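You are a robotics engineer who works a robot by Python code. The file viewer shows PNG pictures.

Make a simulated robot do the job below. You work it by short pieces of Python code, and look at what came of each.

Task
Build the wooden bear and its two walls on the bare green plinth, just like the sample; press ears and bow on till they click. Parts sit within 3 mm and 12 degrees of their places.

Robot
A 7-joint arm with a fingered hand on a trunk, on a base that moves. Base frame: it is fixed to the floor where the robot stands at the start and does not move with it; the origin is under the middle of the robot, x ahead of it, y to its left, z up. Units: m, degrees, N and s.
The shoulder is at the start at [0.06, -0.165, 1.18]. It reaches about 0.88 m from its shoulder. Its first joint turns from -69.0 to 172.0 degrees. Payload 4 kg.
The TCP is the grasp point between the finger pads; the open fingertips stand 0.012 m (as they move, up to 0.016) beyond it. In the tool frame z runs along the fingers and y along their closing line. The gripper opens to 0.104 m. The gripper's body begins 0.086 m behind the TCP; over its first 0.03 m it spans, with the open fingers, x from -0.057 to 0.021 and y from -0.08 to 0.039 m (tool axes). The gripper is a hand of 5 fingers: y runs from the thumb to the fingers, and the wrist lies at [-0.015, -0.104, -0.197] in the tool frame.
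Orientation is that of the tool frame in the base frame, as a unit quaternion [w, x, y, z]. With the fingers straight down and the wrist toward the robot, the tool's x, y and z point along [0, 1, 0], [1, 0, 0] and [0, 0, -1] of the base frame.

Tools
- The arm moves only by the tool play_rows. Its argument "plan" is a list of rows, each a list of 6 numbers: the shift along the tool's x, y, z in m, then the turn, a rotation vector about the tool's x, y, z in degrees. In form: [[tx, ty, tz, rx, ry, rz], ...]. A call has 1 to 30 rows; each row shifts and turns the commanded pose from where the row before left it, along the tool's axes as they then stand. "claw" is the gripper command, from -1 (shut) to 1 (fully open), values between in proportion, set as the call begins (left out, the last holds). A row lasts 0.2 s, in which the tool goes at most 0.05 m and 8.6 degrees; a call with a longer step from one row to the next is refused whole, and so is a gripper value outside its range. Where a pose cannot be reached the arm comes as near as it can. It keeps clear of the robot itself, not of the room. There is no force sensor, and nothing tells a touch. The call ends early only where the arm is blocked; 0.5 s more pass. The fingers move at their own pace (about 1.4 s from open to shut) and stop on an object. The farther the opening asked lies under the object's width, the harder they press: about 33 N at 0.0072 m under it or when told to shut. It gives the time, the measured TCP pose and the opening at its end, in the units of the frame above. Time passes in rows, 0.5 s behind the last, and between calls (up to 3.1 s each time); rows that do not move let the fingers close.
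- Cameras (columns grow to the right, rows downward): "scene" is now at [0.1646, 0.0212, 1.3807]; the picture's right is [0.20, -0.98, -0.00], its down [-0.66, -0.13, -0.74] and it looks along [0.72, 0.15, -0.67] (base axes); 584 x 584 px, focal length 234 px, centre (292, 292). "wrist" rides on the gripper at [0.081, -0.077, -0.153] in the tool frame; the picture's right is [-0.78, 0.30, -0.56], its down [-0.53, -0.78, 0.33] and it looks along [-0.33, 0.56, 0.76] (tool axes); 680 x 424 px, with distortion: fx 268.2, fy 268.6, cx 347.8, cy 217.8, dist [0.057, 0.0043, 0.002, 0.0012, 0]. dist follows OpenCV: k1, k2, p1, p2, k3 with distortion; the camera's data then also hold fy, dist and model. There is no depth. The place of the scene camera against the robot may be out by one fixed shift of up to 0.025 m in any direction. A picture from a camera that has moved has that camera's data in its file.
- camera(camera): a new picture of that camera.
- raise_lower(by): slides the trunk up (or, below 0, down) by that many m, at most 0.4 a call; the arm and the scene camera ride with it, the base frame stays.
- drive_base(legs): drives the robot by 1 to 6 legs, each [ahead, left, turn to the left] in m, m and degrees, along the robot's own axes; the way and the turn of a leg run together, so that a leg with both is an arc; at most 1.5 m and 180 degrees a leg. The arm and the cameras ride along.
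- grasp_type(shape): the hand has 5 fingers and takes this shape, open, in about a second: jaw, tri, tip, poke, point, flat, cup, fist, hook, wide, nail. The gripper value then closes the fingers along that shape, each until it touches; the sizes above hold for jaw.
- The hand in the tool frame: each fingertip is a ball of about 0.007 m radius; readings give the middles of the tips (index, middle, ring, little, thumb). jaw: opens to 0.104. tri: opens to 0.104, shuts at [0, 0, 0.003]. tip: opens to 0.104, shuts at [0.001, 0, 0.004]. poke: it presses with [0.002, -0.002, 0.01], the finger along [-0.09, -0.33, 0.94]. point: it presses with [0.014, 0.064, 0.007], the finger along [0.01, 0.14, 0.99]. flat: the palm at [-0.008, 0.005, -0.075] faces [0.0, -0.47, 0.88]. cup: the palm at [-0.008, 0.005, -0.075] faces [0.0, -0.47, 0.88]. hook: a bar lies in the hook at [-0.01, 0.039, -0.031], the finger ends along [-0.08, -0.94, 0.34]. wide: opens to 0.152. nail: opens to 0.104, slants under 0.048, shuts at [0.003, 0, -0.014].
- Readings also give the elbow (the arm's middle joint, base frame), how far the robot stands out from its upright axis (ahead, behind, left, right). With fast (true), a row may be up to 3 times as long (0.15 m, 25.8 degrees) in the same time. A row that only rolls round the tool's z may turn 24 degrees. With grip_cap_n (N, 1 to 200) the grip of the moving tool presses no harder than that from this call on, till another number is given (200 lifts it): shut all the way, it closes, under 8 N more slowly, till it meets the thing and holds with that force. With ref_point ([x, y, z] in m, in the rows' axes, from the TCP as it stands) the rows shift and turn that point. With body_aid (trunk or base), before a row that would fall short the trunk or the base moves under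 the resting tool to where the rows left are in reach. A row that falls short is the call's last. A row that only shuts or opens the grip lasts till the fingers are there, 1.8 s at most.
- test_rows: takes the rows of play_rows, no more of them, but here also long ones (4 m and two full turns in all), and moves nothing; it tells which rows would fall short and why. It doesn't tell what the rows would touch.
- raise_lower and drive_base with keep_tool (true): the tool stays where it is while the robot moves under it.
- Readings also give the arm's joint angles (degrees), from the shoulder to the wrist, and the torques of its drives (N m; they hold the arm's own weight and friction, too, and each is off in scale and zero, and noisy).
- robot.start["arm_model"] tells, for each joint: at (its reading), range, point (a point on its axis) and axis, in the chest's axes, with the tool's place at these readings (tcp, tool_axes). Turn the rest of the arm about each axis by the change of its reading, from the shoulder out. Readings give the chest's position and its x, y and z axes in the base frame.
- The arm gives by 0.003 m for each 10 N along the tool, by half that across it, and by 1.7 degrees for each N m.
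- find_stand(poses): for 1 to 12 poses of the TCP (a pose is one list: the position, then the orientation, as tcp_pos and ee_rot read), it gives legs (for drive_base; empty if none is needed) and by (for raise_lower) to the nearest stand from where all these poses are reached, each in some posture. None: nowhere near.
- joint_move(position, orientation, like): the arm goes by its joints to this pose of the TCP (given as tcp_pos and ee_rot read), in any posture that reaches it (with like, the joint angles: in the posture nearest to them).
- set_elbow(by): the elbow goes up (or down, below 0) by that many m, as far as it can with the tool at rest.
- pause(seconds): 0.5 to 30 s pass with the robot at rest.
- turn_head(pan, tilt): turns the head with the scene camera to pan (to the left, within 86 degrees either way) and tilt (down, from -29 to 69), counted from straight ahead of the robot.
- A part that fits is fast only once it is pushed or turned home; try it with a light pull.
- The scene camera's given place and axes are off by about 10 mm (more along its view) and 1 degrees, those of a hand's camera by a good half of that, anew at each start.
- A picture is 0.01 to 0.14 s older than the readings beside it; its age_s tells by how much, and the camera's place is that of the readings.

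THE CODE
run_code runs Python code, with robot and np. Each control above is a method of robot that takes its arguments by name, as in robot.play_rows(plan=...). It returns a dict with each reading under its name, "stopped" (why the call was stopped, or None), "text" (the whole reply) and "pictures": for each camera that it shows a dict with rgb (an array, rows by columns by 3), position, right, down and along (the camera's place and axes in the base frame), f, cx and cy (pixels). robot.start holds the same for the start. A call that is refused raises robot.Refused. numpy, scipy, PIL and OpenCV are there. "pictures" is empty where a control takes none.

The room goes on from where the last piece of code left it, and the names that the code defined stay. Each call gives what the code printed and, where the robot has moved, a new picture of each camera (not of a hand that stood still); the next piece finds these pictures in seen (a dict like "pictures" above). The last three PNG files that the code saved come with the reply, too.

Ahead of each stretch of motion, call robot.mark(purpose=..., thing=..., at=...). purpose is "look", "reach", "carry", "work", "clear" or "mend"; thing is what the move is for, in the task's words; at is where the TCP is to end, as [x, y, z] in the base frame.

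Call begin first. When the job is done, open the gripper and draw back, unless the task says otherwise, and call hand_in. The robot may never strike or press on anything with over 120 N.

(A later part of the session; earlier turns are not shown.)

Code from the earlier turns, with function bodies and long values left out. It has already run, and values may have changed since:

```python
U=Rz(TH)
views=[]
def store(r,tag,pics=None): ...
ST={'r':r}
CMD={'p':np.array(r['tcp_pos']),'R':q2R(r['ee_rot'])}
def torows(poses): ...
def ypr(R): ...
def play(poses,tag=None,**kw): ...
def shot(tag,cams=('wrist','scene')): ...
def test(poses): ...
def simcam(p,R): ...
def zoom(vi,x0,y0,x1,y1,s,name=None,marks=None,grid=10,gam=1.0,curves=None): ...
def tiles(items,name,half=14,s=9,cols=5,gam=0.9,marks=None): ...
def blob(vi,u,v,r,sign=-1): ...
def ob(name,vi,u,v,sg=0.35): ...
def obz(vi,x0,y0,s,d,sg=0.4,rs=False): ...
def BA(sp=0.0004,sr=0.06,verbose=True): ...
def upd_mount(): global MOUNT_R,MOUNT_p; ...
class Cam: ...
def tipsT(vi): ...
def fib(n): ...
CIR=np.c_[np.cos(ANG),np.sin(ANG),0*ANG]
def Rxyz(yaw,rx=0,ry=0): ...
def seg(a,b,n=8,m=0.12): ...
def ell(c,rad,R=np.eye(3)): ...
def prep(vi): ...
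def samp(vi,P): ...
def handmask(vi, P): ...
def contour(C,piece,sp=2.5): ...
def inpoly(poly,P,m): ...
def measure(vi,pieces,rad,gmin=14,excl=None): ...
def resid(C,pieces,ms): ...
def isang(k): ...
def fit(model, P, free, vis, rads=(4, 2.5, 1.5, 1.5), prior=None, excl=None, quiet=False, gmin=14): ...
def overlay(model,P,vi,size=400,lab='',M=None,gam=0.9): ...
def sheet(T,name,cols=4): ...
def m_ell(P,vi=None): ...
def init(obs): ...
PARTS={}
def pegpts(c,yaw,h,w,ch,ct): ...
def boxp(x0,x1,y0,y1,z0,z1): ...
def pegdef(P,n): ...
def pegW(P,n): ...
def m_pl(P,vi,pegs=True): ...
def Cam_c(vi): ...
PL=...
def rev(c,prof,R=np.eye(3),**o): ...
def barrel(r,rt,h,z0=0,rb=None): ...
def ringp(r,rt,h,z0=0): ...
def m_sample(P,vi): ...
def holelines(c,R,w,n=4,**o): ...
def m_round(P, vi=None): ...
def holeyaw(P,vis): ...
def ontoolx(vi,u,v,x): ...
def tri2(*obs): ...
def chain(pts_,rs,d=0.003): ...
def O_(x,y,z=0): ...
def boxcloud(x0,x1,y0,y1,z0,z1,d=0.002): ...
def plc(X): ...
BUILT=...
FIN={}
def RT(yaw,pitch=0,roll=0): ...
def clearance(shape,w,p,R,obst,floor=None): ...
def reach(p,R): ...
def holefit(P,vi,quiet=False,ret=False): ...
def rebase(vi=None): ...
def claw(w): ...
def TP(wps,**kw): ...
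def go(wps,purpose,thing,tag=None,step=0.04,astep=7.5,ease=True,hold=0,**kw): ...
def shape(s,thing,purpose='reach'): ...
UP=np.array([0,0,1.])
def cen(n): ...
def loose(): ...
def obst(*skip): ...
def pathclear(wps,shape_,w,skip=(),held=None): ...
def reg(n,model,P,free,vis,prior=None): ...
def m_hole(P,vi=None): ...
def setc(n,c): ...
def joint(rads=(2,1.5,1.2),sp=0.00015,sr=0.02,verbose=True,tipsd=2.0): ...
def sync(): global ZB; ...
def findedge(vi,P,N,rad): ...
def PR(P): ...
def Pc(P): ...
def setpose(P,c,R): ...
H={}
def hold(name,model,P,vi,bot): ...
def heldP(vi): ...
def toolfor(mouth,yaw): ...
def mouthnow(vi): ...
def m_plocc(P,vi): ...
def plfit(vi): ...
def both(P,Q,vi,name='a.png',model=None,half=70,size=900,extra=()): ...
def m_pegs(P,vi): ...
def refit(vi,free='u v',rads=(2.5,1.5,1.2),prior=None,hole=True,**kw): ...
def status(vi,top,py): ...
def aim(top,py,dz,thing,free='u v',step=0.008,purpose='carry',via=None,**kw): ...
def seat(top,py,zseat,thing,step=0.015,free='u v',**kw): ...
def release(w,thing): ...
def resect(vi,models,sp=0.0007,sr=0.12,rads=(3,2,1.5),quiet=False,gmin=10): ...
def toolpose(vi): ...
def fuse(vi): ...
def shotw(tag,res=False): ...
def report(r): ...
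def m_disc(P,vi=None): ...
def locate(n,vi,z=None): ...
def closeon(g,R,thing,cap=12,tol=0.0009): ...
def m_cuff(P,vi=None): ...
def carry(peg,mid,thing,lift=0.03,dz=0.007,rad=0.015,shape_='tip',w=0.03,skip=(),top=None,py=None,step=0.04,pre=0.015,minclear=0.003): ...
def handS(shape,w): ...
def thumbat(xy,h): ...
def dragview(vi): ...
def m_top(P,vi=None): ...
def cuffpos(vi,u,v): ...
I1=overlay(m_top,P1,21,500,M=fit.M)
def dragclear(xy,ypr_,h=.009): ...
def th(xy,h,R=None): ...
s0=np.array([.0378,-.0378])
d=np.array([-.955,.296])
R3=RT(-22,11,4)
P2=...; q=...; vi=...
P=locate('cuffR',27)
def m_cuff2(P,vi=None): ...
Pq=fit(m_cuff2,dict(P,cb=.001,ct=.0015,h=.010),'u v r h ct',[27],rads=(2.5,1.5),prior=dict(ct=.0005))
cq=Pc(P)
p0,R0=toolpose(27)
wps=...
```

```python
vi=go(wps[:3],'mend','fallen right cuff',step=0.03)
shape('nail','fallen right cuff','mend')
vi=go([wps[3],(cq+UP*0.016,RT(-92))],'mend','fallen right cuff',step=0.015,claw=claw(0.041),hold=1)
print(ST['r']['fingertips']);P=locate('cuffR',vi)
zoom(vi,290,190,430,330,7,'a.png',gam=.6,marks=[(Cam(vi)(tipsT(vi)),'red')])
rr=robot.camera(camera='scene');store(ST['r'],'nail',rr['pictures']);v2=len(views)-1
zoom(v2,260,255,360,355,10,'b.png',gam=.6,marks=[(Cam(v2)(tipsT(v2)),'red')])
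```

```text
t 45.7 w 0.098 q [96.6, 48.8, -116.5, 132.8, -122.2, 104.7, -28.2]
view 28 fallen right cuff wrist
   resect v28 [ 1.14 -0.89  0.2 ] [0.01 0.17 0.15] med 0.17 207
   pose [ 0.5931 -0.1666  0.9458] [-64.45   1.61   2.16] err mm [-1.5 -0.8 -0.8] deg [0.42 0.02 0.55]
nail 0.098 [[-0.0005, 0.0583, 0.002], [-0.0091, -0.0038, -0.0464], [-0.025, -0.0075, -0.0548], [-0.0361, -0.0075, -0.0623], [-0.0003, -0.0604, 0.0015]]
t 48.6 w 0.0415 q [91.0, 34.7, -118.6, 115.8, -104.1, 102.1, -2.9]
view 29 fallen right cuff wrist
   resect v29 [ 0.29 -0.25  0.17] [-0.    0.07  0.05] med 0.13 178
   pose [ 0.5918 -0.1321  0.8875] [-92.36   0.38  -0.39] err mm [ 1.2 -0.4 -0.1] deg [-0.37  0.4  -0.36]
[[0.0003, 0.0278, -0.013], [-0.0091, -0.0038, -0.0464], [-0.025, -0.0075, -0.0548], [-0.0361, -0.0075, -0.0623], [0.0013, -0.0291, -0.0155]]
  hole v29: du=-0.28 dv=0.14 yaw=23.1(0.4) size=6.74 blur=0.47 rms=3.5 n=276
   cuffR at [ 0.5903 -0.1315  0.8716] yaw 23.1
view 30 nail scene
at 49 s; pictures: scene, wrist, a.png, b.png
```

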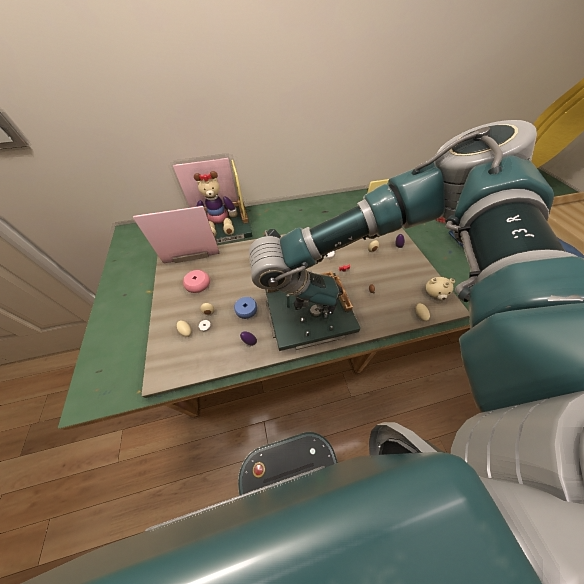

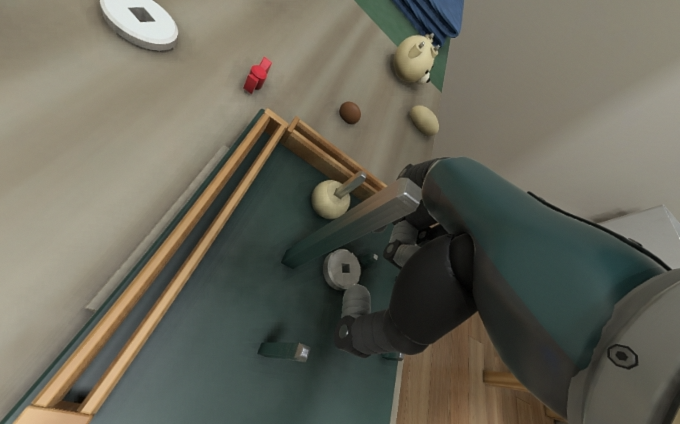

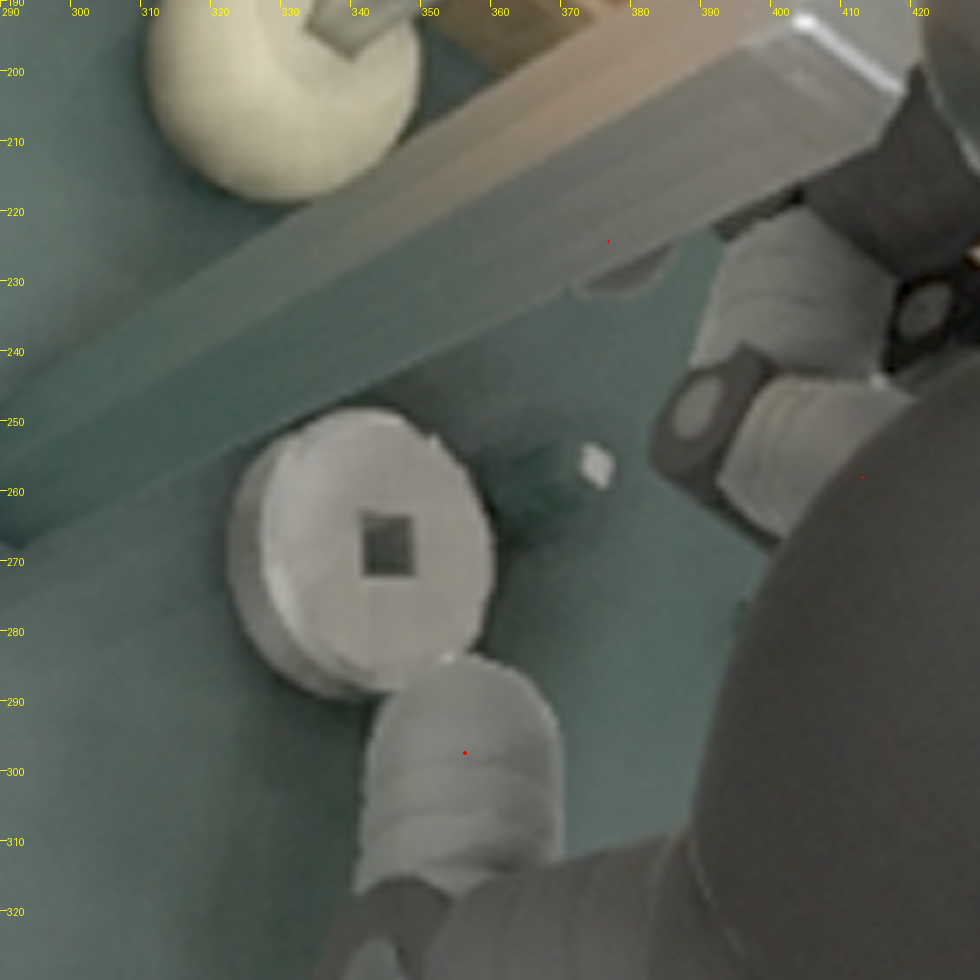

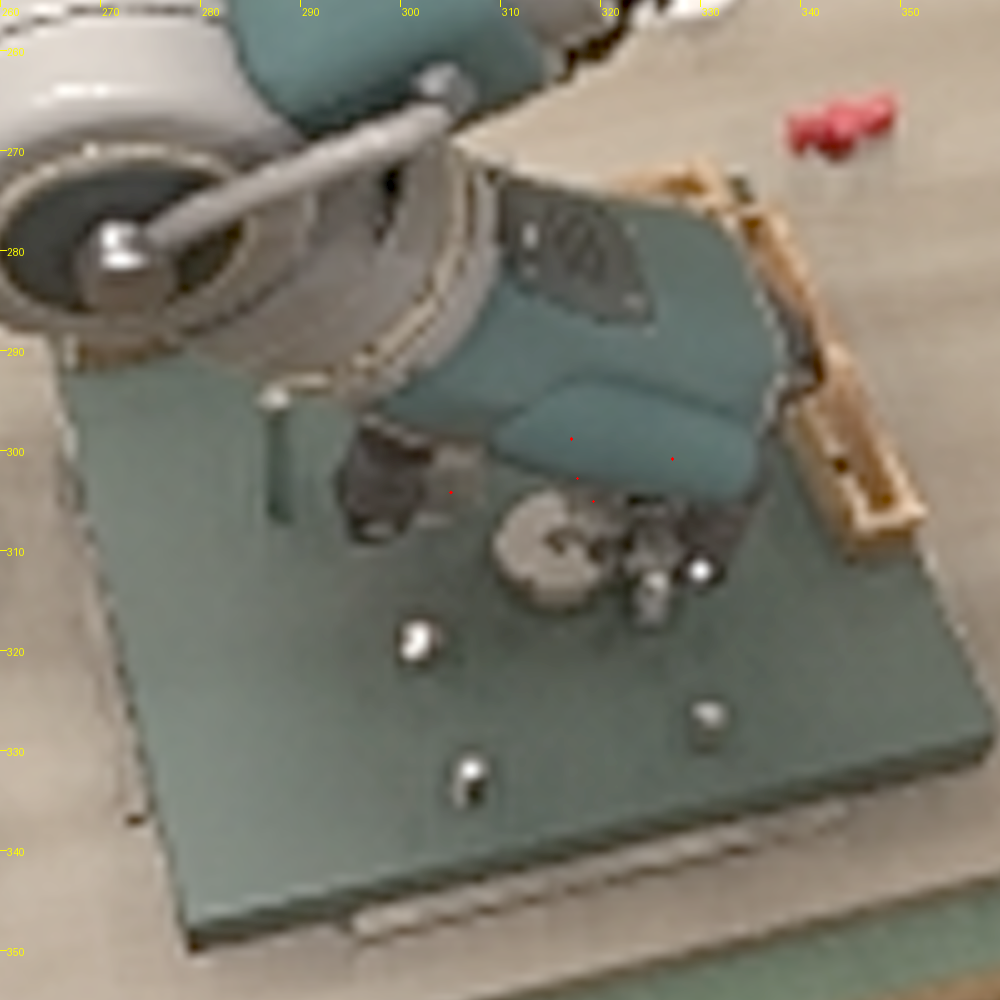

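```python
Rg=RT(-92);g=np.array([P['u'],P['v'],PL['pz']-0.006])-Rg@np.array([.0008,-.0006,0])
print(ST['r']['joint torques'])
vi=go([(g+UP*0.012,Rg),(g,Rg)],'mend','fallen right cuff',step=0.008)
print(ST['r']['fingertips'],ST['r']['joint torques']);print((tipsT(vi)[[0,4]]-O_(0,0))*1000);P=locate('cuffR',vi)
zoom(vi,310,190,430,340,7,'a.png',gam=.55,marks=[(Cam(vi)(tipsT(vi)),'red')])
```

```text
[14.74, -0.46, 5.07, 1.42, -0.01, 0.64, 0.03]
t 50.3 w 0.0415 q [87.4, 33.8, -120.4, 114.2, -108.0, 99.4, -1.9]
view 31 fallen right cuff wrist
   resect v31 [-0.34 -0.04  0.16] [ 0.02 -0.06 -0.04] med 0.15 193
   pose [ 0.5888 -0.1315  0.8563] [-91.88   0.     0.12] err mm [-0.7  0.6  0.7] deg [-0.01 -0.12  0.12]
[[0.0003, 0.0278, -0.013], [-0.0091, -0.0038, -0.0464], [-0.025, -0.0075, -0.0548], [-0.0361, -0.0075, -0.0623], [0.0013, -0.0291, -0.0155]] [14.58, -0.05, 4.93, 1.2, -0.01, 0.63, 0.05]
[[-41.972  -38.0925   7.7021]
 [-39.108   18.7443  10.2002]]
  hole v31: du=-0.18 dv=-0.19 yaw=22.6(0.6) size=6.83 blur=0.48 rms=4.9 n=342
   cuffR at [ 0.5902 -0.1317  0.8716] yaw 22.6
at 50 s; pictures: scene, wrist, a.png
```

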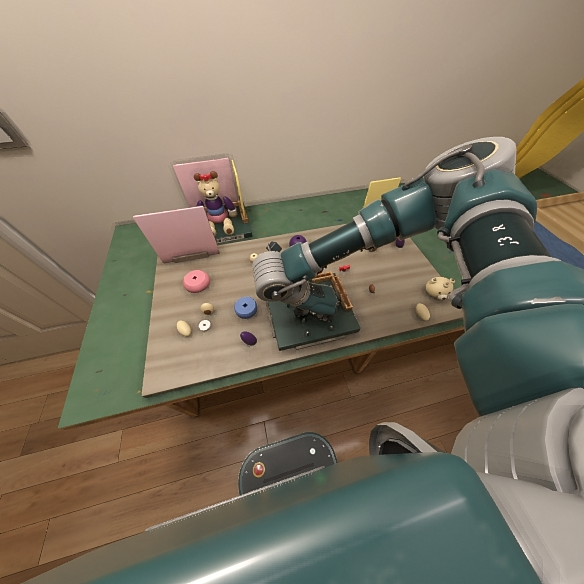

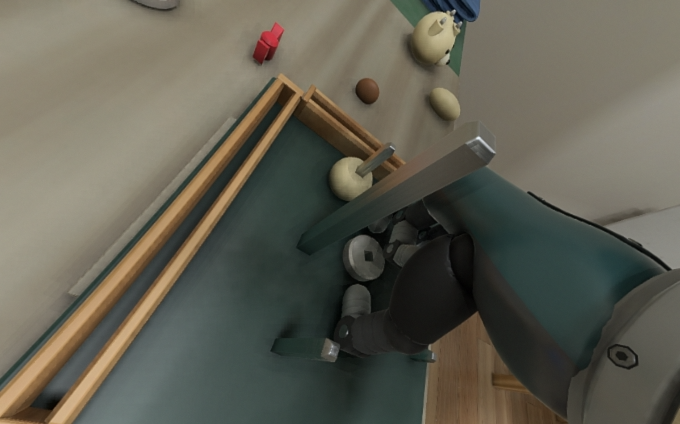

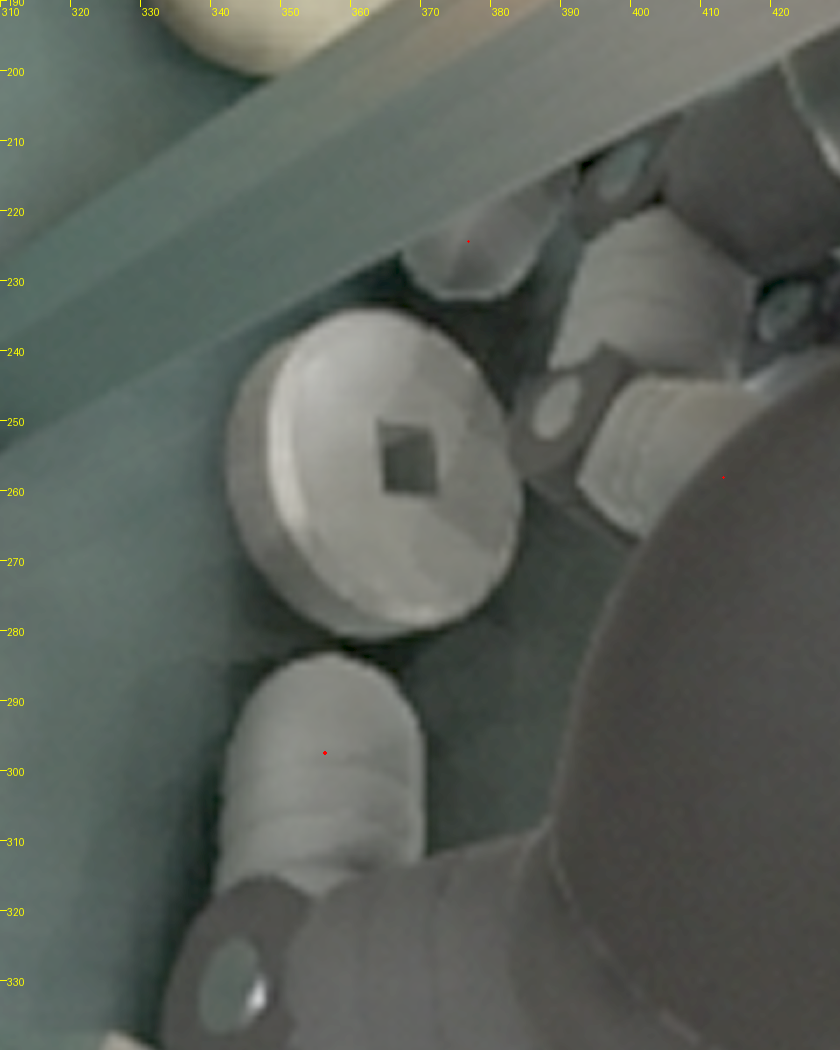

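```python
g=np.array([P['u'],P['v'],PL['pz']-0.0082])-Rg@np.array([.0008,-.0006,0])
vi=go([(g,Rg)],'mend','fallen right cuff',step=0.008)
print(ST['r']['fingertips'],ST['r']['joint torques']);print((tipsT(vi)[[0,4]]-O_(0,0))*1000)
robot.mark(purpose='mend',thing='fallen right cuff',at=[float(x) for x in CMD['p']])
r=robot.play_rows(plan=[[0.]*6],claw=-1,grip_cap_n=5);ST['r']=r;report(r);vi=shotw('cuff nail')
print(ST['r']['fingertips'],ST['r']['joint torques']);print((tipsT(vi)[[0,4]]-O_(0,0))*1000);P=locate('cuffR',vi)
zoom(vi,310,190,430,340,7,'a.png',gam=.55,marks=[(Cam(vi)(tipsT(vi)),'red')])
```

```text
t 50.7 w 0.0418 q [87.3, 33.9, -120.5, 113.9, -108.2, 99.2, -2.1]
view 32 fallen right cuff wrist
   resect v32 [ 0.07 -0.15 -0.04] [0.01 0.   0.2 ] med 0.19 189
   pose [ 0.5893 -0.1326  0.8542] [-91.83  -0.03   0.09] err mm [-0.1 -0.3  0.7] deg [ 0.03 -0.09  0.17]
[[0.0007, 0.0277, -0.0143], [-0.0091, -0.0038, -0.0464], [-0.025, -0.0075, -0.0548], [-0.0361, -0.0075, -0.0623], [0.0013, -0.0291, -0.0155]] [13.89, -0.32, 4.53, 0.81, -0.21, 0.24, -0.07]
[[-41.115  -39.1356   6.8223]
 [-38.7021  17.6156   8.0566]]
t 52.1 w 0.0269 q [87.2, 33.8, -120.5, 113.9, -108.3, 99.1, -2.1]
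view 33 cuff nail wrist
   resect v33 [ 0.25 -0.84 -0.56] [ 0.03 -0.05  0.11] med 0.16 184
   pose [ 0.5895 -0.1323  0.8532] [-91.77  -0.07   0.1 ] err mm [ 0.3  0.3 -0.9] deg [ 0.03 -0.01  0.06]
[[0.0021, 0.0177, -0.0136], [-0.009, -0.0039, -0.0505], [-0.0254, -0.007, -0.0568], [-0.0364, -0.008, -0.0639], [0.0018, -0.0221, -0.0162]] [13.99, -0.13, 4.79, 1.38, -0.15, 0.49, 0.04]
[[-39.1249 -28.9354   5.1967]
 [-38.1985  10.8518   7.8439]]
  hole v33: du=0.64 dv=0.62 yaw=20.5(0.7) size=6.65 blur=0.57 rms=3.8 n=332
   cuffR at [ 0.5908 -0.1311  0.8716] yaw 20.5
at 52 s; pictures: scene, wrist, a.png
```

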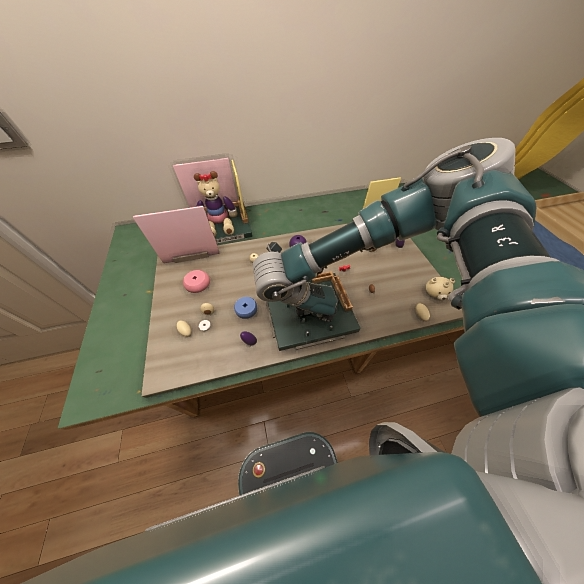

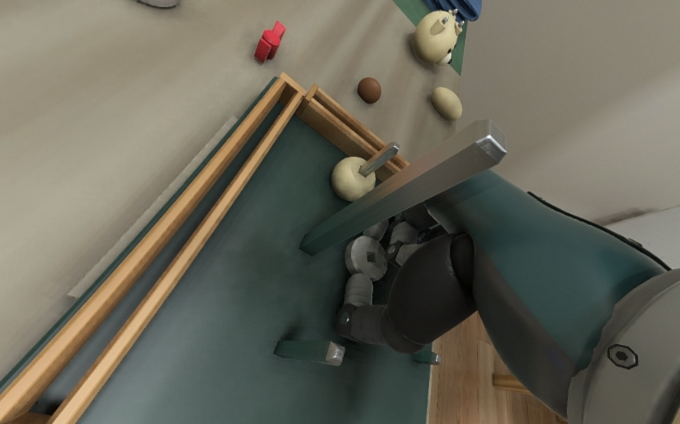

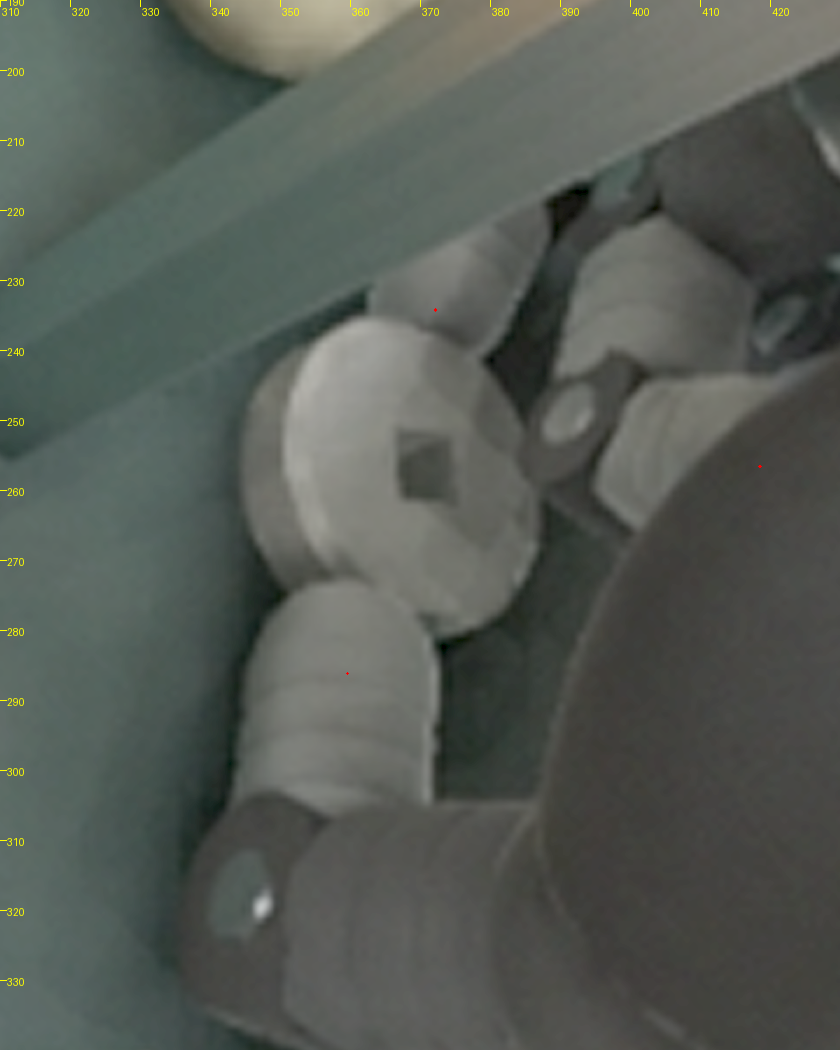

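```python
PARTS['cuffR'].update(r=.015,ct=.0017,cb=.001,h=.010)
def m_cuff3(P,vi=None):
    c=Pc(P);R=PR(P);pc=m_cuff2(P)
    keep=lambda X,p,C:((X-c)@(C.c-c))>0.0005
    return pc+[('loop',(CIR*P['r']+[0,0,-P['ct']])@R.T+c,dict(top=1,keep=keep))]
P=fit(m_cuff3,PARTS['cuffR'],'u v z rx ry',[vi],rads=(2.5,1.5,1.2),prior=dict(z=.002,rx=5,ry=5),gmin=8);I0=overlay(m_cuff3,P,vi,440,M=fit.M,gam=.6)
hold('cuffR',m_cuff3,P,vi,[0,0,-.010])
p0,R0=toolpose(vi)
vi=go([(p0+UP*0.008,R0)],'mend','fallen right cuff',step=0.008);print(ST['r']['fingertips'][0],ST['r']['fingertips'][4])
P=refit(vi,'u v z rx ry',prior=dict(z=.001,rx=5,ry=5),gmin=8);I1=overlay(m_cuff3,P,vi,440,M=fit.M,gam=.6)
r=robot.pause(seconds=1.0);ST['r']=r;report(r);vi=shotw('creep');print(ST['r']['fingertips'][0],ST['r']['fingertips'][4])
P=refit(vi,'u v z rx ry',prior=dict(z=.001,rx=5,ry=5),gmin=8);I2=overlay(m_cuff3,P,vi,440,M=fit.M,gam=.6)
sheet([I0,I1,I2],'a.png');sheet([zoom(v,330,215,410,305,5.5,gam=.6) for v in(vi-2,vi-1,vi)],'b.png')
```

```text
Traceback (most recent call last):
  File "code53", line 7, in <module>
    P=fit(m_cuff3,PARTS['cuffR'],'u v z rx ry',[vi],rads=(2.5,1.5,1.2),prior=dict(z=.002,rx=5,ry=5),gmin=8);I0=overlay(m_cuff3,P,vi,440,M=fit.M,gam=.6)
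  File "code14", line 97, in fit
    o=least_squares(f,np.array([P[k] for k in free])/sc,loss='cauchy',f_scale=1.5 if rad<3 else 5,max_nfev=15)
                                ~^^^
KeyError: 'rx'
at 52 s; pictures: none, as the robot has not moved
```

```python
PARTS['cuffR'].update(rx=0,ry=0)
P=fit(m_cuff3,PARTS['cuffR'],'u v z rx ry',[vi],rads=(2.5,1.5,1.2),prior=dict(z=.002,rx=5,ry=5),gmin=8);I0=overlay(m_cuff3,P,vi,440,M=fit.M,gam=.6)
hold('cuffR',m_cuff3,P,vi,[0,0,-.010])
p0,R0=toolpose(vi)
vi=go([(p0+UP*0.008,R0)],'mend','fallen right cuff',step=0.008);print(ST['r']['fingertips'][0],ST['r']['fingertips'][4])
P=refit(vi,'u v z rx ry',prior=dict(z=.001,rx=5,ry=5),gmin=8);I1=overlay(m_cuff3,P,vi,440,M=fit.M,gam=.6)
r=robot.pause(seconds=1.0);ST['r']=r;report(r);vi=shotw('creep');print(ST['r']['fingertips'][0],ST['r']['fingertips'][4])
P=refit(vi,'u v z rx ry',prior=dict(z=.001,rx=5,ry=5),gmin=8);I2=overlay(m_cuff3,P,vi,440,M=fit.M,gam=.6)
sheet([I0,I1,I2],'a.png');sheet([zoom(v,330,215,410,305,5.5,gam=.6) for v in(vi-2,vi-1,vi)],'b.png')
```

```text
u=589.8(0.4) v=-132.1(0.5) z=870.1(0.8) rx=0.6(0.8) ry=0.3(0.6) | med px {33: (0.09, 77)}
   in hand: origin [  0.3  -0.2 -16.9] mouth [ 0.2 -0.3 -6.9]
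t 53.0 w 0.0244 q [88.1, 34.3, -120.0, 114.7, -107.6, 99.8, -2.3]
view 34 fallen right cuff wrist
   resect v34 [-0.11 -0.5  -0.53] [ 0.06 -0.04 -0.06] med 0.17 171
   pose [ 0.5896 -0.1328  0.8623] [-91.92  -0.06   0.15] err mm [ 0.1 -0.4  1. ] deg [-0.01 -0.05 -0.15]
[0.0019, 0.0186, -0.014] [0.0024, -0.0217, -0.0143]
  u=590.3(0.3) v=-132.8(0.3) z=879.6(0.5) rx=0.7(0.8) ry=0.6(0.4) | med px {34: (0.09, 80)}
  hole v34: du=0.01 dv=0.18 yaw=18.5(0.6) size=6.71 blur=0.53 rms=4.0 n=335
   slip mm [ 0.48 -0.24  0.42] deg [np.float64(0.1), np.float64(0.3), np.float64(-1.8)]
   in hand: origin [  0.8  -0.  -17.3] mouth [ 0.6 -0.1 -7.3]
t 54.0 w 0.0245 q [88.1, 34.3, -120.1, 114.7, -107.6, 99.8, -2.3]
view 35 creep wrist
   resect v35 [-0.08 -0.62 -0.55] [ 0.07 -0.01 -0.07] med 0.17 165
   pose [ 0.5897 -0.1329  0.8621] [-91.94  -0.08   0.18] err mm [ 0.1 -0.1 -0.2] deg [ 0.02 -0.03 -0.01]
[0.0019, 0.0186, -0.014] [0.0024, -0.0217, -0.0143]
  u=590.1(0.3) v=-132.9(0.4) z=879.2(0.6) rx=1.0(0.8) ry=0.5(0.5) | med px {35: (0.09, 74)}
  hole v35: du=0.01 dv=0.15 yaw=18.8(0.5) size=6.77 blur=0.46 rms=3.2 n=335
   slip mm [-0.33  0.07 -0.17] deg [np.float64(0.2), np.float64(-0.0), np.float64(0.2)]
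   in hand: origin [  0.4  -0.1 -17.1] mouth [ 0.3 -0.2 -7.1]
at 54 s; pictures: scene, wrist, a.png, b.png
```

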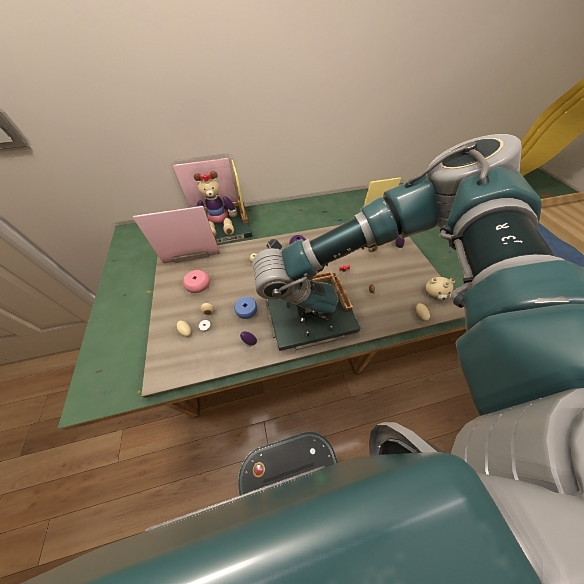

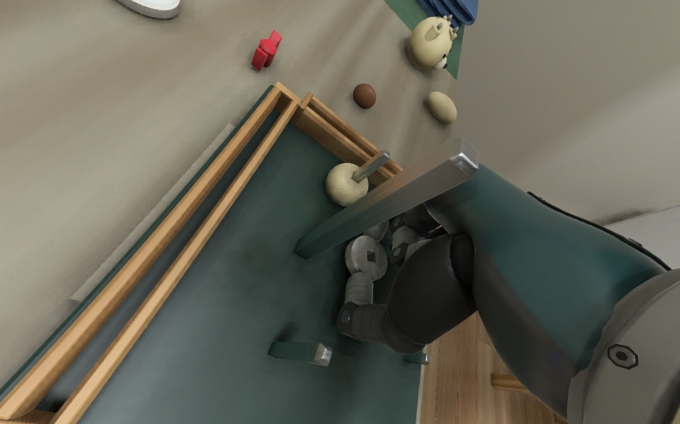

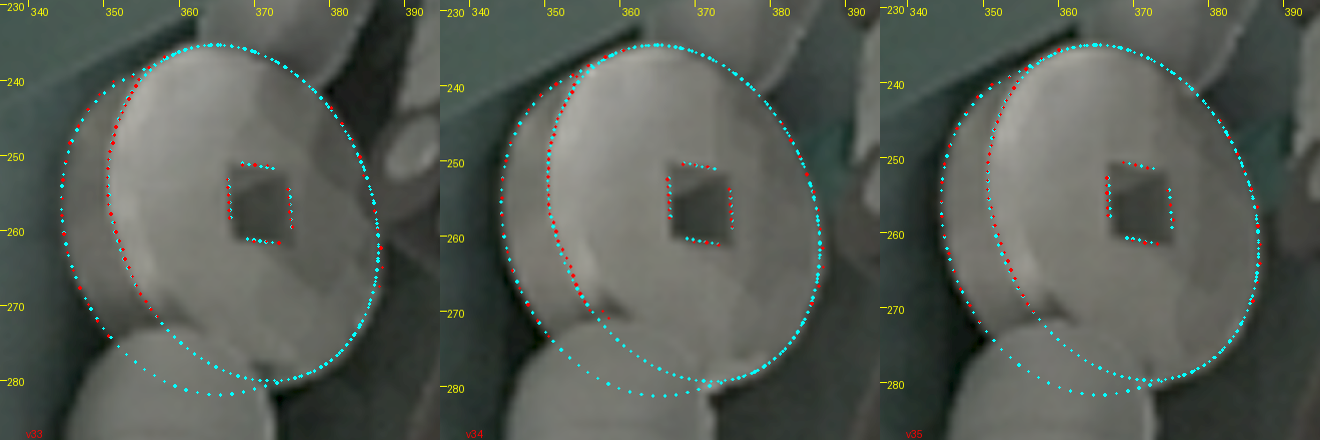

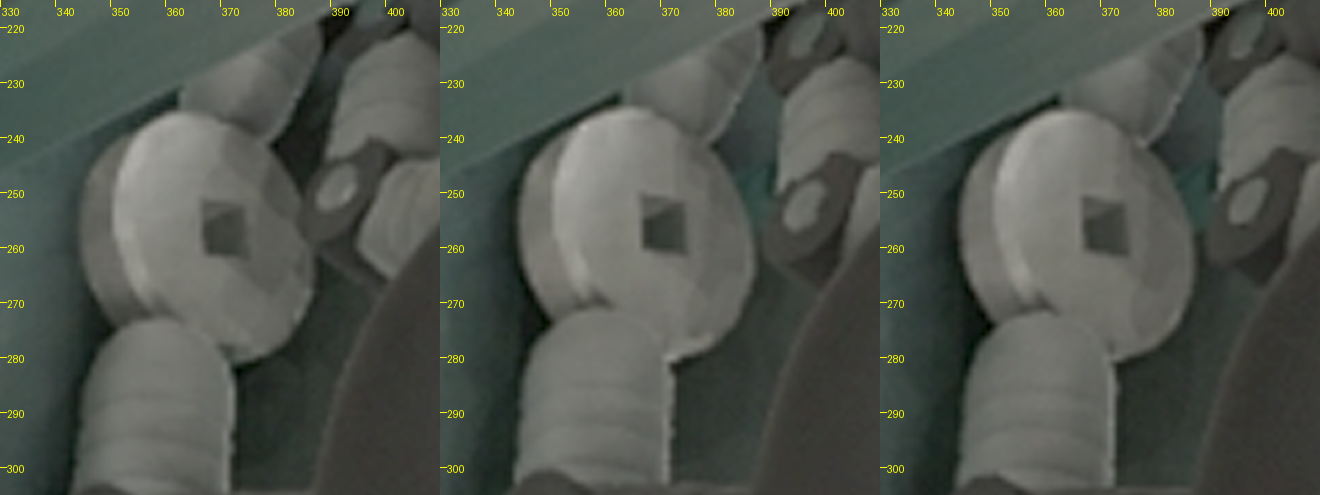

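```python
_handS=handS
def handS(shape,w):
    if shape!='nail': return _handS(shape,w)
    y=w/2+.007;S_=_handS('tip',w);n0=len(chain([(0,y,.004),(0.0018,y+max(0,.05-y)*.2,-.012),(.0045,.033+(y-.012)*.3,-.037),(.009,.022,-.082)],[1]*4))
    S_=S_[n0:];S_=S_[~((S_[:,1]<-.013)&(S_[:,2]>-.056))]
    return np.r_[S_,chain([(.001,y,-.0135),(.003,y+.016,-.021),(.005,.05,-.047),(.009,.022,-.082)],[.006,.008,.009,.01]),chain([(.001,-y,-.015),(.001,-y-.021,-.024),(0,-.044,-.06)],[.008,.009,.011])]
def setz(zt,vi):
    # slide the held part along the camera ray to tool-frame height zt
    p,R=toolpose(vi);c=R.T@(Cam(vi).c-p);d=H['c']-c;H['c']=c+d*(zt-c[2])/d[2];print('   in hand',(H['c']*1000).round(1))
def untilt(vi,f=0.0):
    P=heldP(vi);p,R=toolpose(vi);H['R']=R.T@PR(dict(P,rx=P['rx']*f,ry=P['ry']*f))
setz(-.0179,vi);untilt(vi)
vi,top,py=carry('aR',[O_(-.05,-.035,.066),O_(-.03,-.055,.074)],'right cuff',lift=0.03,dz=0.006,shape_='nail',w=.027,step=0.025,pre=0.008) if False else (vi,)+pegW(PL,'aR')
py2=py+90*round((heldP(vi)['yaw']+70-py)/90);ph,Rh=toolfor(top+UP*.006,py2);print(py2,ypr(U@Rh))
vi,top,py=carry('aR',[O_(-.05,-.035,.062),O_(-.03,-.055,.068)],'right cuff',lift=0.025,dz=0.006,shape_='nail',w=.027,step=0.025,pre=0.008,top=top,py=py2)
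P=refit(vi,'u v',gmin=8);e=status(vi,top,py);both(P,PL,vi)
```

```text
in hand [  0.9  -0.6 -17.9]
89.33836957989324 [-21.3655  -0.0767   0.1752]
hover [ 0.6216 -0.1782  0.9149] [-21.3655  -0.0767   0.1752]
clearance (np.float64(0.0085), 'lR', array([ 0.59 , -0.133,  0.867]))
t 56.9 w 0.0245 q [97.8, 63.5, -125.4, 133.2, -146.6, 74.5, -72.1]
view 36 right cuff wrist
   resect v36 [-0.42 -0.62 -0.04] [-0.    0.1   0.01] med 0.09 244
   pose [ 0.6207 -0.1788  0.9145] [-21.43   0.1    0.4 ] err mm [-0.9 -0.6 -0.4] deg [ 0.15 -0.25 -0.06]
  u=620.5(0.1) v=-177.8(0.0) | med px {36: (0.21, 79)}
  hole v36: du=-0.13 dv=0.12 yaw=90.5(0.4) size=6.81 blur=0.39 rms=6.0 n=341
   slip mm [-0.03 -0.02  0.  ] deg [np.float64(0.0), np.float64(0.0), np.float64(1.2)]
   in hand: origin [  0.9  -0.6 -17.9] mouth [ 0.9 -0.6 -7.9]
>> mouth-target mm [-0.95 -0.63  5.56] tilt 0.1 -0.2 yaw err 1.2
at 57 s; pictures: scene, wrist, a.png
```

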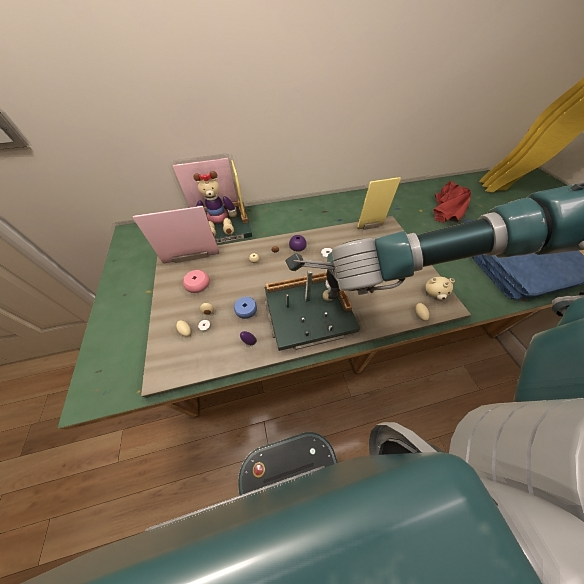

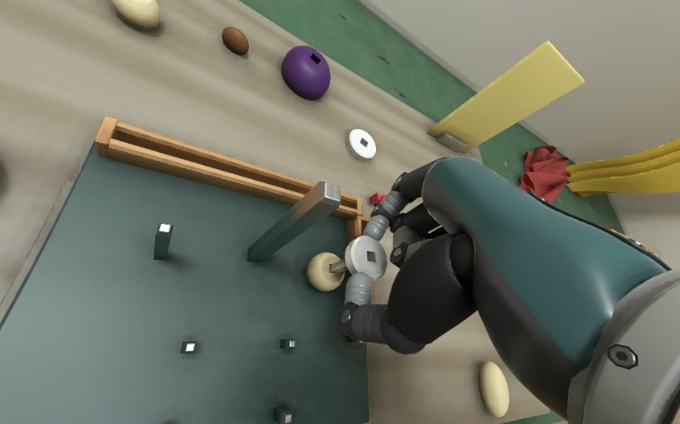

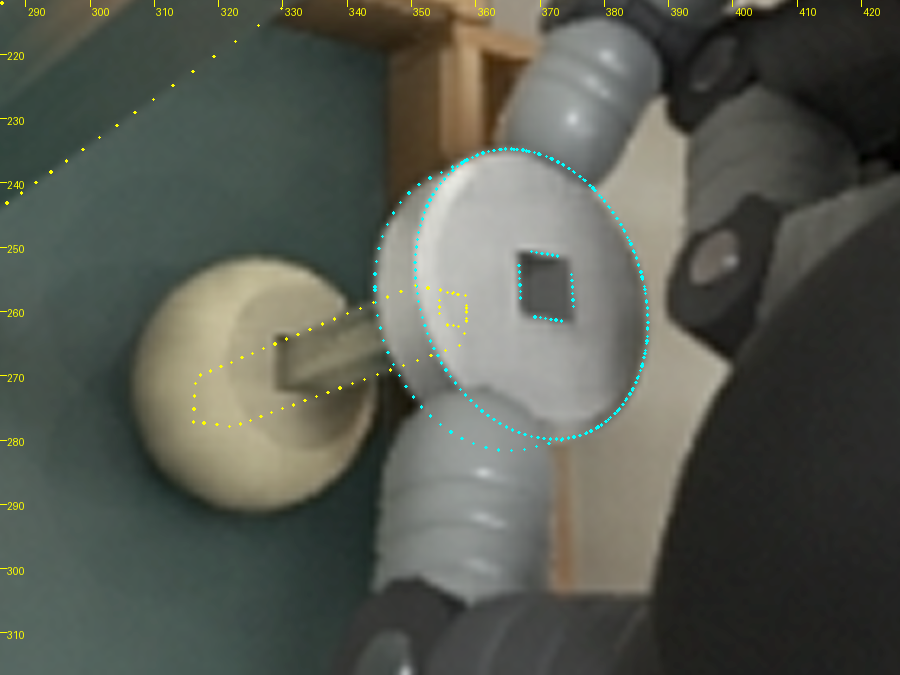

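```python
def thread(top,py,thing,depth=-0.006,tol=0.0008,e=None,**kw):
    n=0
    while e is None or (np.hypot(*e[:2])>tol and n<2):
        vi,e=aim(top,py,0.0022 if n==0 else 0.0012,thing,**kw);n+=1
    if np.hypot(*e[:2])>tol*1.5: print('NOT ALIGNED');return len(views)-1,e,False
    c0=H['c'].copy();vi,e=aim(top,py,depth,thing,step=0.004,**kw)
    ok=e[2]<depth+0.002 and np.linalg.norm(H['c']-c0)<0.0015;print('entered' if ok else 'CHECK',ST['r']['joint torques'])
    return vi,e,ok
vi,e,ok=thread(top,py,'right cuff',e=e,gmin=8)
both(heldP(vi),PL,vi)
```

```text
t 57.7 w 0.0243 q [97.5, 62.4, -125.1, 132.5, -145.5, 75.3, -71.3]
view 37 right cuff wrist
   resect v37 [ 0.1  -0.41 -0.68] [-0.04  0.02  0.06] med 0.09 234
   pose [ 0.6221 -0.1776  0.9118] [-22.44  -0.42  -0.09] err mm [0.4 0.5 0.7] deg [-0.11  0.42  0.16]
  u=621.5(0.1) v=-176.3(0.0) | med px {37: (0.17, 79)}
  hole v37: du=-0.10 dv=0.13 yaw=91.6(0.3) size=6.89 blur=0.48 rms=5.1 n=341
   slip mm [-0.48  0.36  0.  ] deg [np.float64(0.0), np.float64(0.0), np.float64(2.1)]
   in hand: origin [  1.   -1.2 -17.9] mouth [ 1.  -1.1 -7.9]
>> mouth-target mm [0.02 0.9  2.92] tilt -0.1 0.4 yaw err 2.3
t 58.3 w 0.0243 q [96.4, 61.6, -124.9, 132.3, -146.3, 76.9, -68.5]
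view 38 right cuff wrist
   resect v38 [-0.2  -0.74 -0.58] [0.03 0.03 0.  ] med 0.1 234
   pose [ 0.6221 -0.1789  0.9088] [-24.72   0.22   0.08] err mm [-0.  -0.4 -1.2] deg [-0.21 -0.23 -0.02]
  u=621.3(0.1) v=-177.5(0.0) | med px {38: (0.18, 78)}
  hole v38: du=-0.08 dv=0.16 yaw=89.5(0.3) size=6.88 blur=0.47 rms=5.3 n=342
   slip mm [-0.02 -0.    0.  ] deg [np.float64(0.0), np.float64(0.0), np.float64(0.2)]
   in hand: origin [  1.   -1.2 -17.9] mouth [ 1.  -1.2 -7.9]
>> mouth-target mm [-0.06 -0.37 -0.06] tilt -0.2 -0.2 yaw err 0.2
t 59.2 w 0.0243 q [95.6, 61.4, -124.8, 131.5, -146.3, 76.2, -67.9]
view 39 right cuff wrist
   resect v39 [ 0.63  0.3  -1.02] [-0.01  0.02 -0.01] med 0.09 234
   pose [ 0.6227 -0.1781  0.9034] [-25.17  -0.4    0.51] err mm [0.7 0.4 0.5] deg [ 0.44  0.15 -0.31]
  u=621.9(0.1) v=-176.8(0.0) | med px {39: (0.26, 80)}
  hole v39: du=0.04 dv=0.09 yaw=89.9(0.4) size=6.90 blur=0.45 rms=5.9 n=344
   slip mm [-0.23  0.05  0.  ] deg [np.float64(0.0), np.float64(0.0), np.float64(0.9)]
   in hand: origin [  1.   -1.4 -17.9] mouth [ 0.9 -1.4 -7.9]
>> mouth-target mm [ 0.46  0.41 -5.48] tilt 0.4 0.1 yaw err 0.6
entered [10.61, -1.13, 5.16, 0.94, -0.88, 0.03, 0.06]
at 59 s; pictures: scene, wrist, a.png
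```

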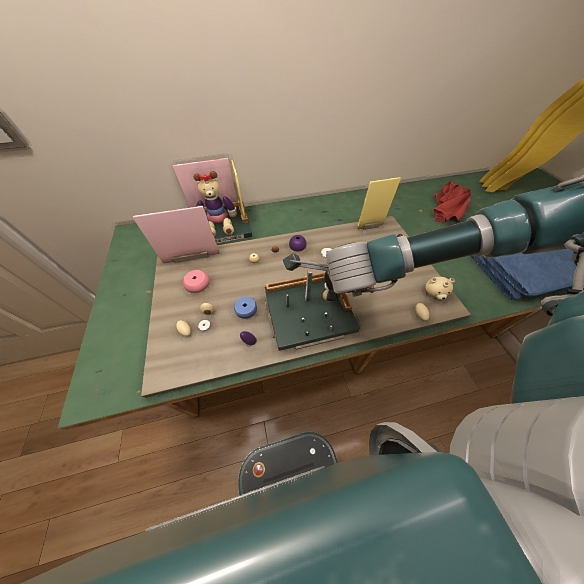

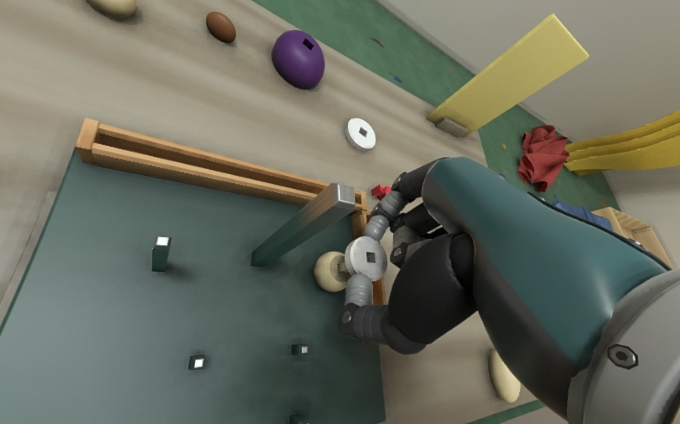

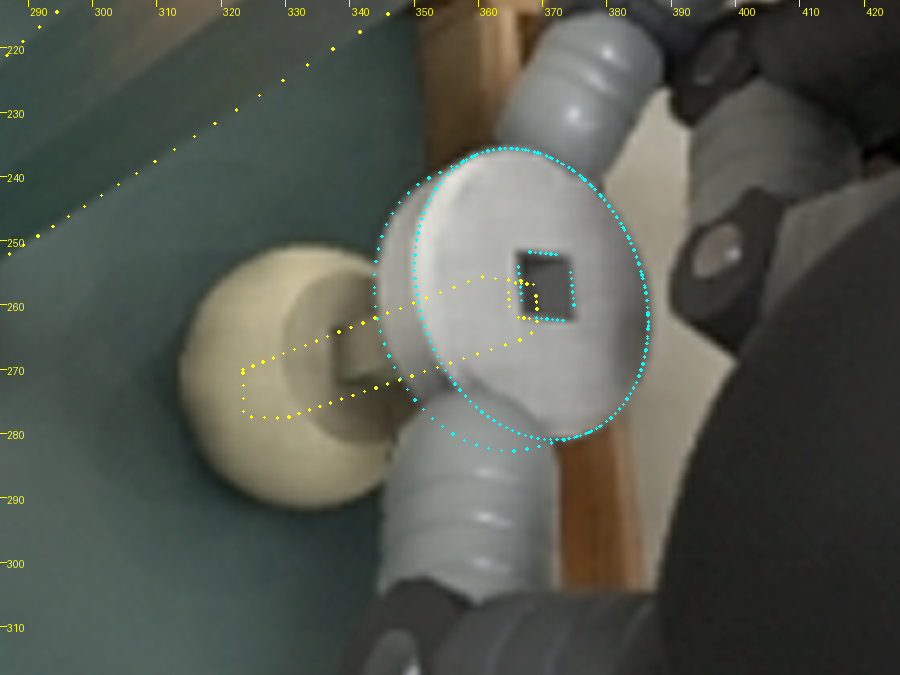

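```python
vi,e=aim(top,py,-0.019,'right cuff',step=0.007,hole=False,gmin=8);both(heldP(vi),PL,vi,half=50)
```

```text
t 60.0 w 0.0243 q [93.4, 59.9, -125.3, 130.4, -148.4, 76.6, -66.0]
view 40 right cuff wrist
   resect v40 [-0.28 -0.49 -0.11] [-0.01  0.04  0.01] med 0.11 250
   pose [ 0.6222 -0.1778  0.8886] [-25.63  -0.16  -0.15] err mm [-0.1  0.8 -1.3] deg [-0.26  0.21  0.11]
  u=621.5(0.1) v=-176.3(0.0) | med px {40: (0.25, 77)}
   slip mm [0.07 0.   0.  ] deg [np.float64(0.0), np.float64(0.0), np.float64(0.0)]
   in hand: origin [  1.   -1.3 -17.9] mouth [ 1.  -1.3 -7.9]
>> mouth-target mm [  0.02   0.84 -20.28] tilt -0.3 0.2 yaw err 0.1
at 60 s; pictures: scene, wrist, a.png
```

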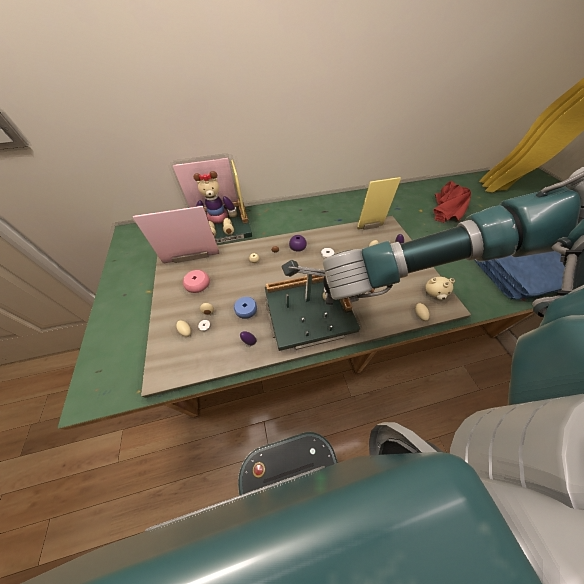

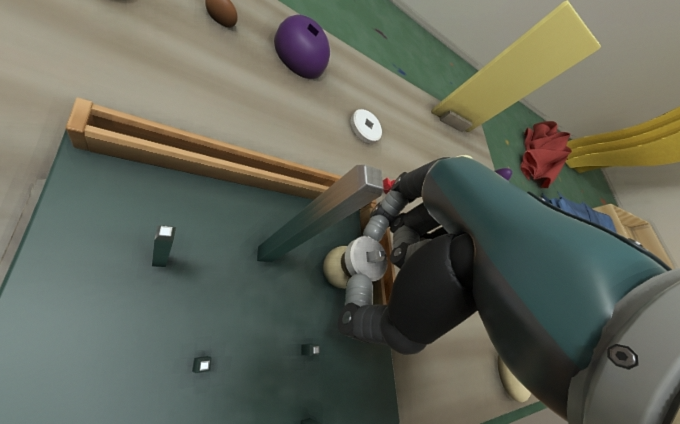

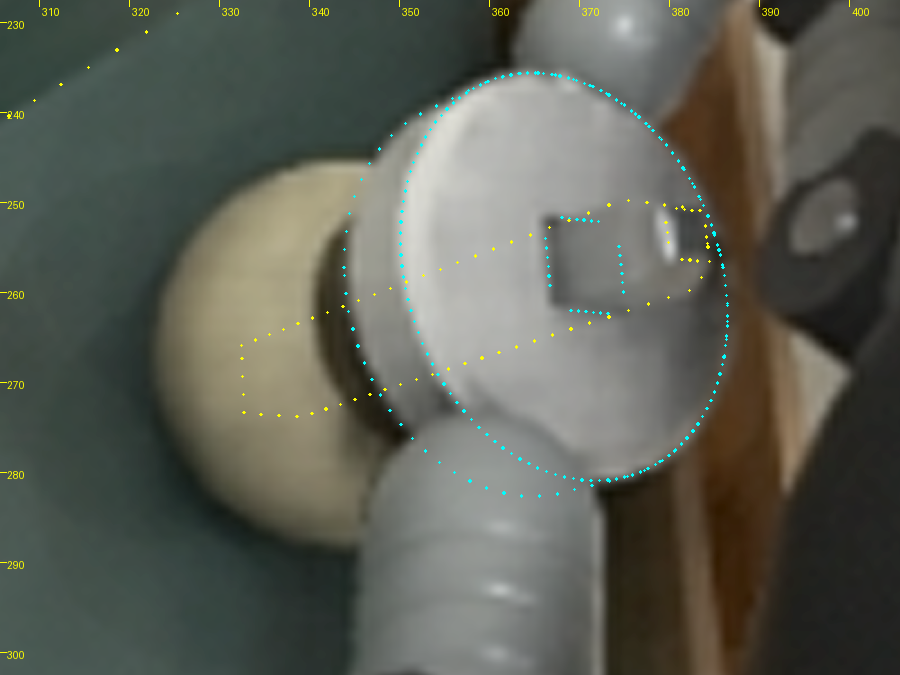

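```python
Pl=heldP(vi);vi=release(0.040,'right cuff')
Pl=fit(m_cuff3,dict(Pl,z=PL['pz']+.033),'u v',[vi],gmin=8);print((Pc(Pl)-top)*1000);overlay(m_cuff3,Pl,vi,500).save('a.png')
for name,sh,w,pos in [('handL','tip',.044,O_(-.008,.056,.030)),('cuffL','nail',.040,O_(-.008,.056,.029)),('armL','tip',.04,O_(-.008,.051,.055)),('armL','tri',.04,O_(-.008,.051,.055))]:
    ob_={k:v for k,v in BUILT.items() if k!='aL'}
    if name=='armL': ob_['pink']=FIN['pink']
    for roll in(0,-10,-20):
        print(name,sh,roll,[(y,int(1000*c),'+' if reach(pos,RT(y,0,roll)) else '-') for y in(-75,-68,-60,-52,0,15,30,40,50) for c,k in [clearance(sh,w,pos,RT(y,0,roll),ob_)]])
```

```text
t 61.6 w 0.0403 q [93.4, 59.9, -125.3, 130.4, -148.4, 76.6, -66.0]
view 41 right cuff released wrist
   resect v41 [-0.2  -0.53 -0.05] [-0.01  0.06  0.01] med 0.11 255
   pose [ 0.622  -0.1779  0.889 ] [-25.61  -0.16  -0.12] err mm [-0.2 -0.1  0.4] deg [ 0.02 -0.01  0.02]
  u=621.6(0.1) v=-177.3(0.0) | med px {41: (0.12, 89)}
[  0.1433  -0.1594 -22.1583]
handL tip 0 [(-75, 6, '+'), (-68, 9, '+'), (-60, 8, '+'), (-52, 5, '+'), (0, -5, '+'), (15, -1, '+'), (30, 2, '+'), (40, 3, '+'), (50, 5, '+')]
handL tip -10 [(-75, 9, '+'), (-68, 11, '+'), (-60, 9, '+'), (-52, 5, '+'), (0, 5, '+'), (15, 7, '+'), (30, 12, '+'), (40, 16, '+'), (50, 16, '+')]
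handL tip -20 [(-75, 12, '+'), (-68, 13, '+'), (-60, 10, '+'), (-52, 6, '+'), (0, 15, '+'), (15, 17, '+'), (30, 20, '+'), (40, 22, '+'), (50, 25, '+')]
cuffL nail 0 [(-75, -2, '+'), (-68, 3, '+'), (-60, 8, '+'), (-52, 5, '+'), (0, -5, '+'), (15, -1, '+'), (30, 1, '+'), (40, 2, '+'), (50, 4, '+')]
cuffL nail -10 [(-75, 4, '+'), (-68, 8, '+'), (-60, 9, '+'), (-52, 5, '+'), (0, 5, '+'), (15, 7, '+'), (30, 12, '+'), (40, 16, '+'), (50, 15, '+')]
cuffL nail -20 [(-75, 6, '+'), (-68, 11, '+'), (-60, 10, '+'), (-52, 6, '+'), (0, 15, '+'), (15, 17, '+'), (30, 20, '+'), (40, 23, '+'), (50, 26, '+')]
armL tip 0 [(-75, 2, '+'), (-68, 5, '+'), (-60, 6, '+'), (-52, 2, '+'), (0, -7, '+'), (15, -5, '+'), (30, 0, '+'), (40, 8, '+'), (50, 15, '+')]
armL tip -10 [(-75, 5, '+'), (-68, 8, '+'), (-60, 5, '+'), (-52, 4, '+'), (0, 0, '+'), (15, 2, '+'), (30, 7, '+'), (40, 11, '+'), (50, 16, '+')]
armL tip -20 [(-75, 8, '+'), (-68, 8, '+'), (-60, 6, '+'), (-52, 2, '+'), (0, 10, '+'), (15, 12, '+'), (30, 15, '+'), (40, 18, '+'), (50, 18, '+')]
armL tri 0 [(-75, -1, '+'), (-68, 0, '+'), (-60, 0, '+'), (-52, 2, '+'), (0, -7, '+'), (15, -5, '+'), (30, 0, '+'), (40, 8, '+'), (50, 15, '+')]
armL tri -10 [(-75, 0, '+'), (-68, 1, '+'), (-60, 4, '+'), (-52, 4, '+'), (0, 0, '+'), (15, 2, '+'), (30, 7, '+'), (40, 11, '+'), (50, 16, '+')]
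armL tri -20 [(-75, 2, '+'), (-68, 5, '+'), (-60, 6, '+'), (-52, 2, '+'), (0, 10, '+'), (15, 12, '+'), (30, 15, '+'), (40, 18, '+'), (50, 18, '+')]
at 62 s; pictures: scene, wrist, a.png
```

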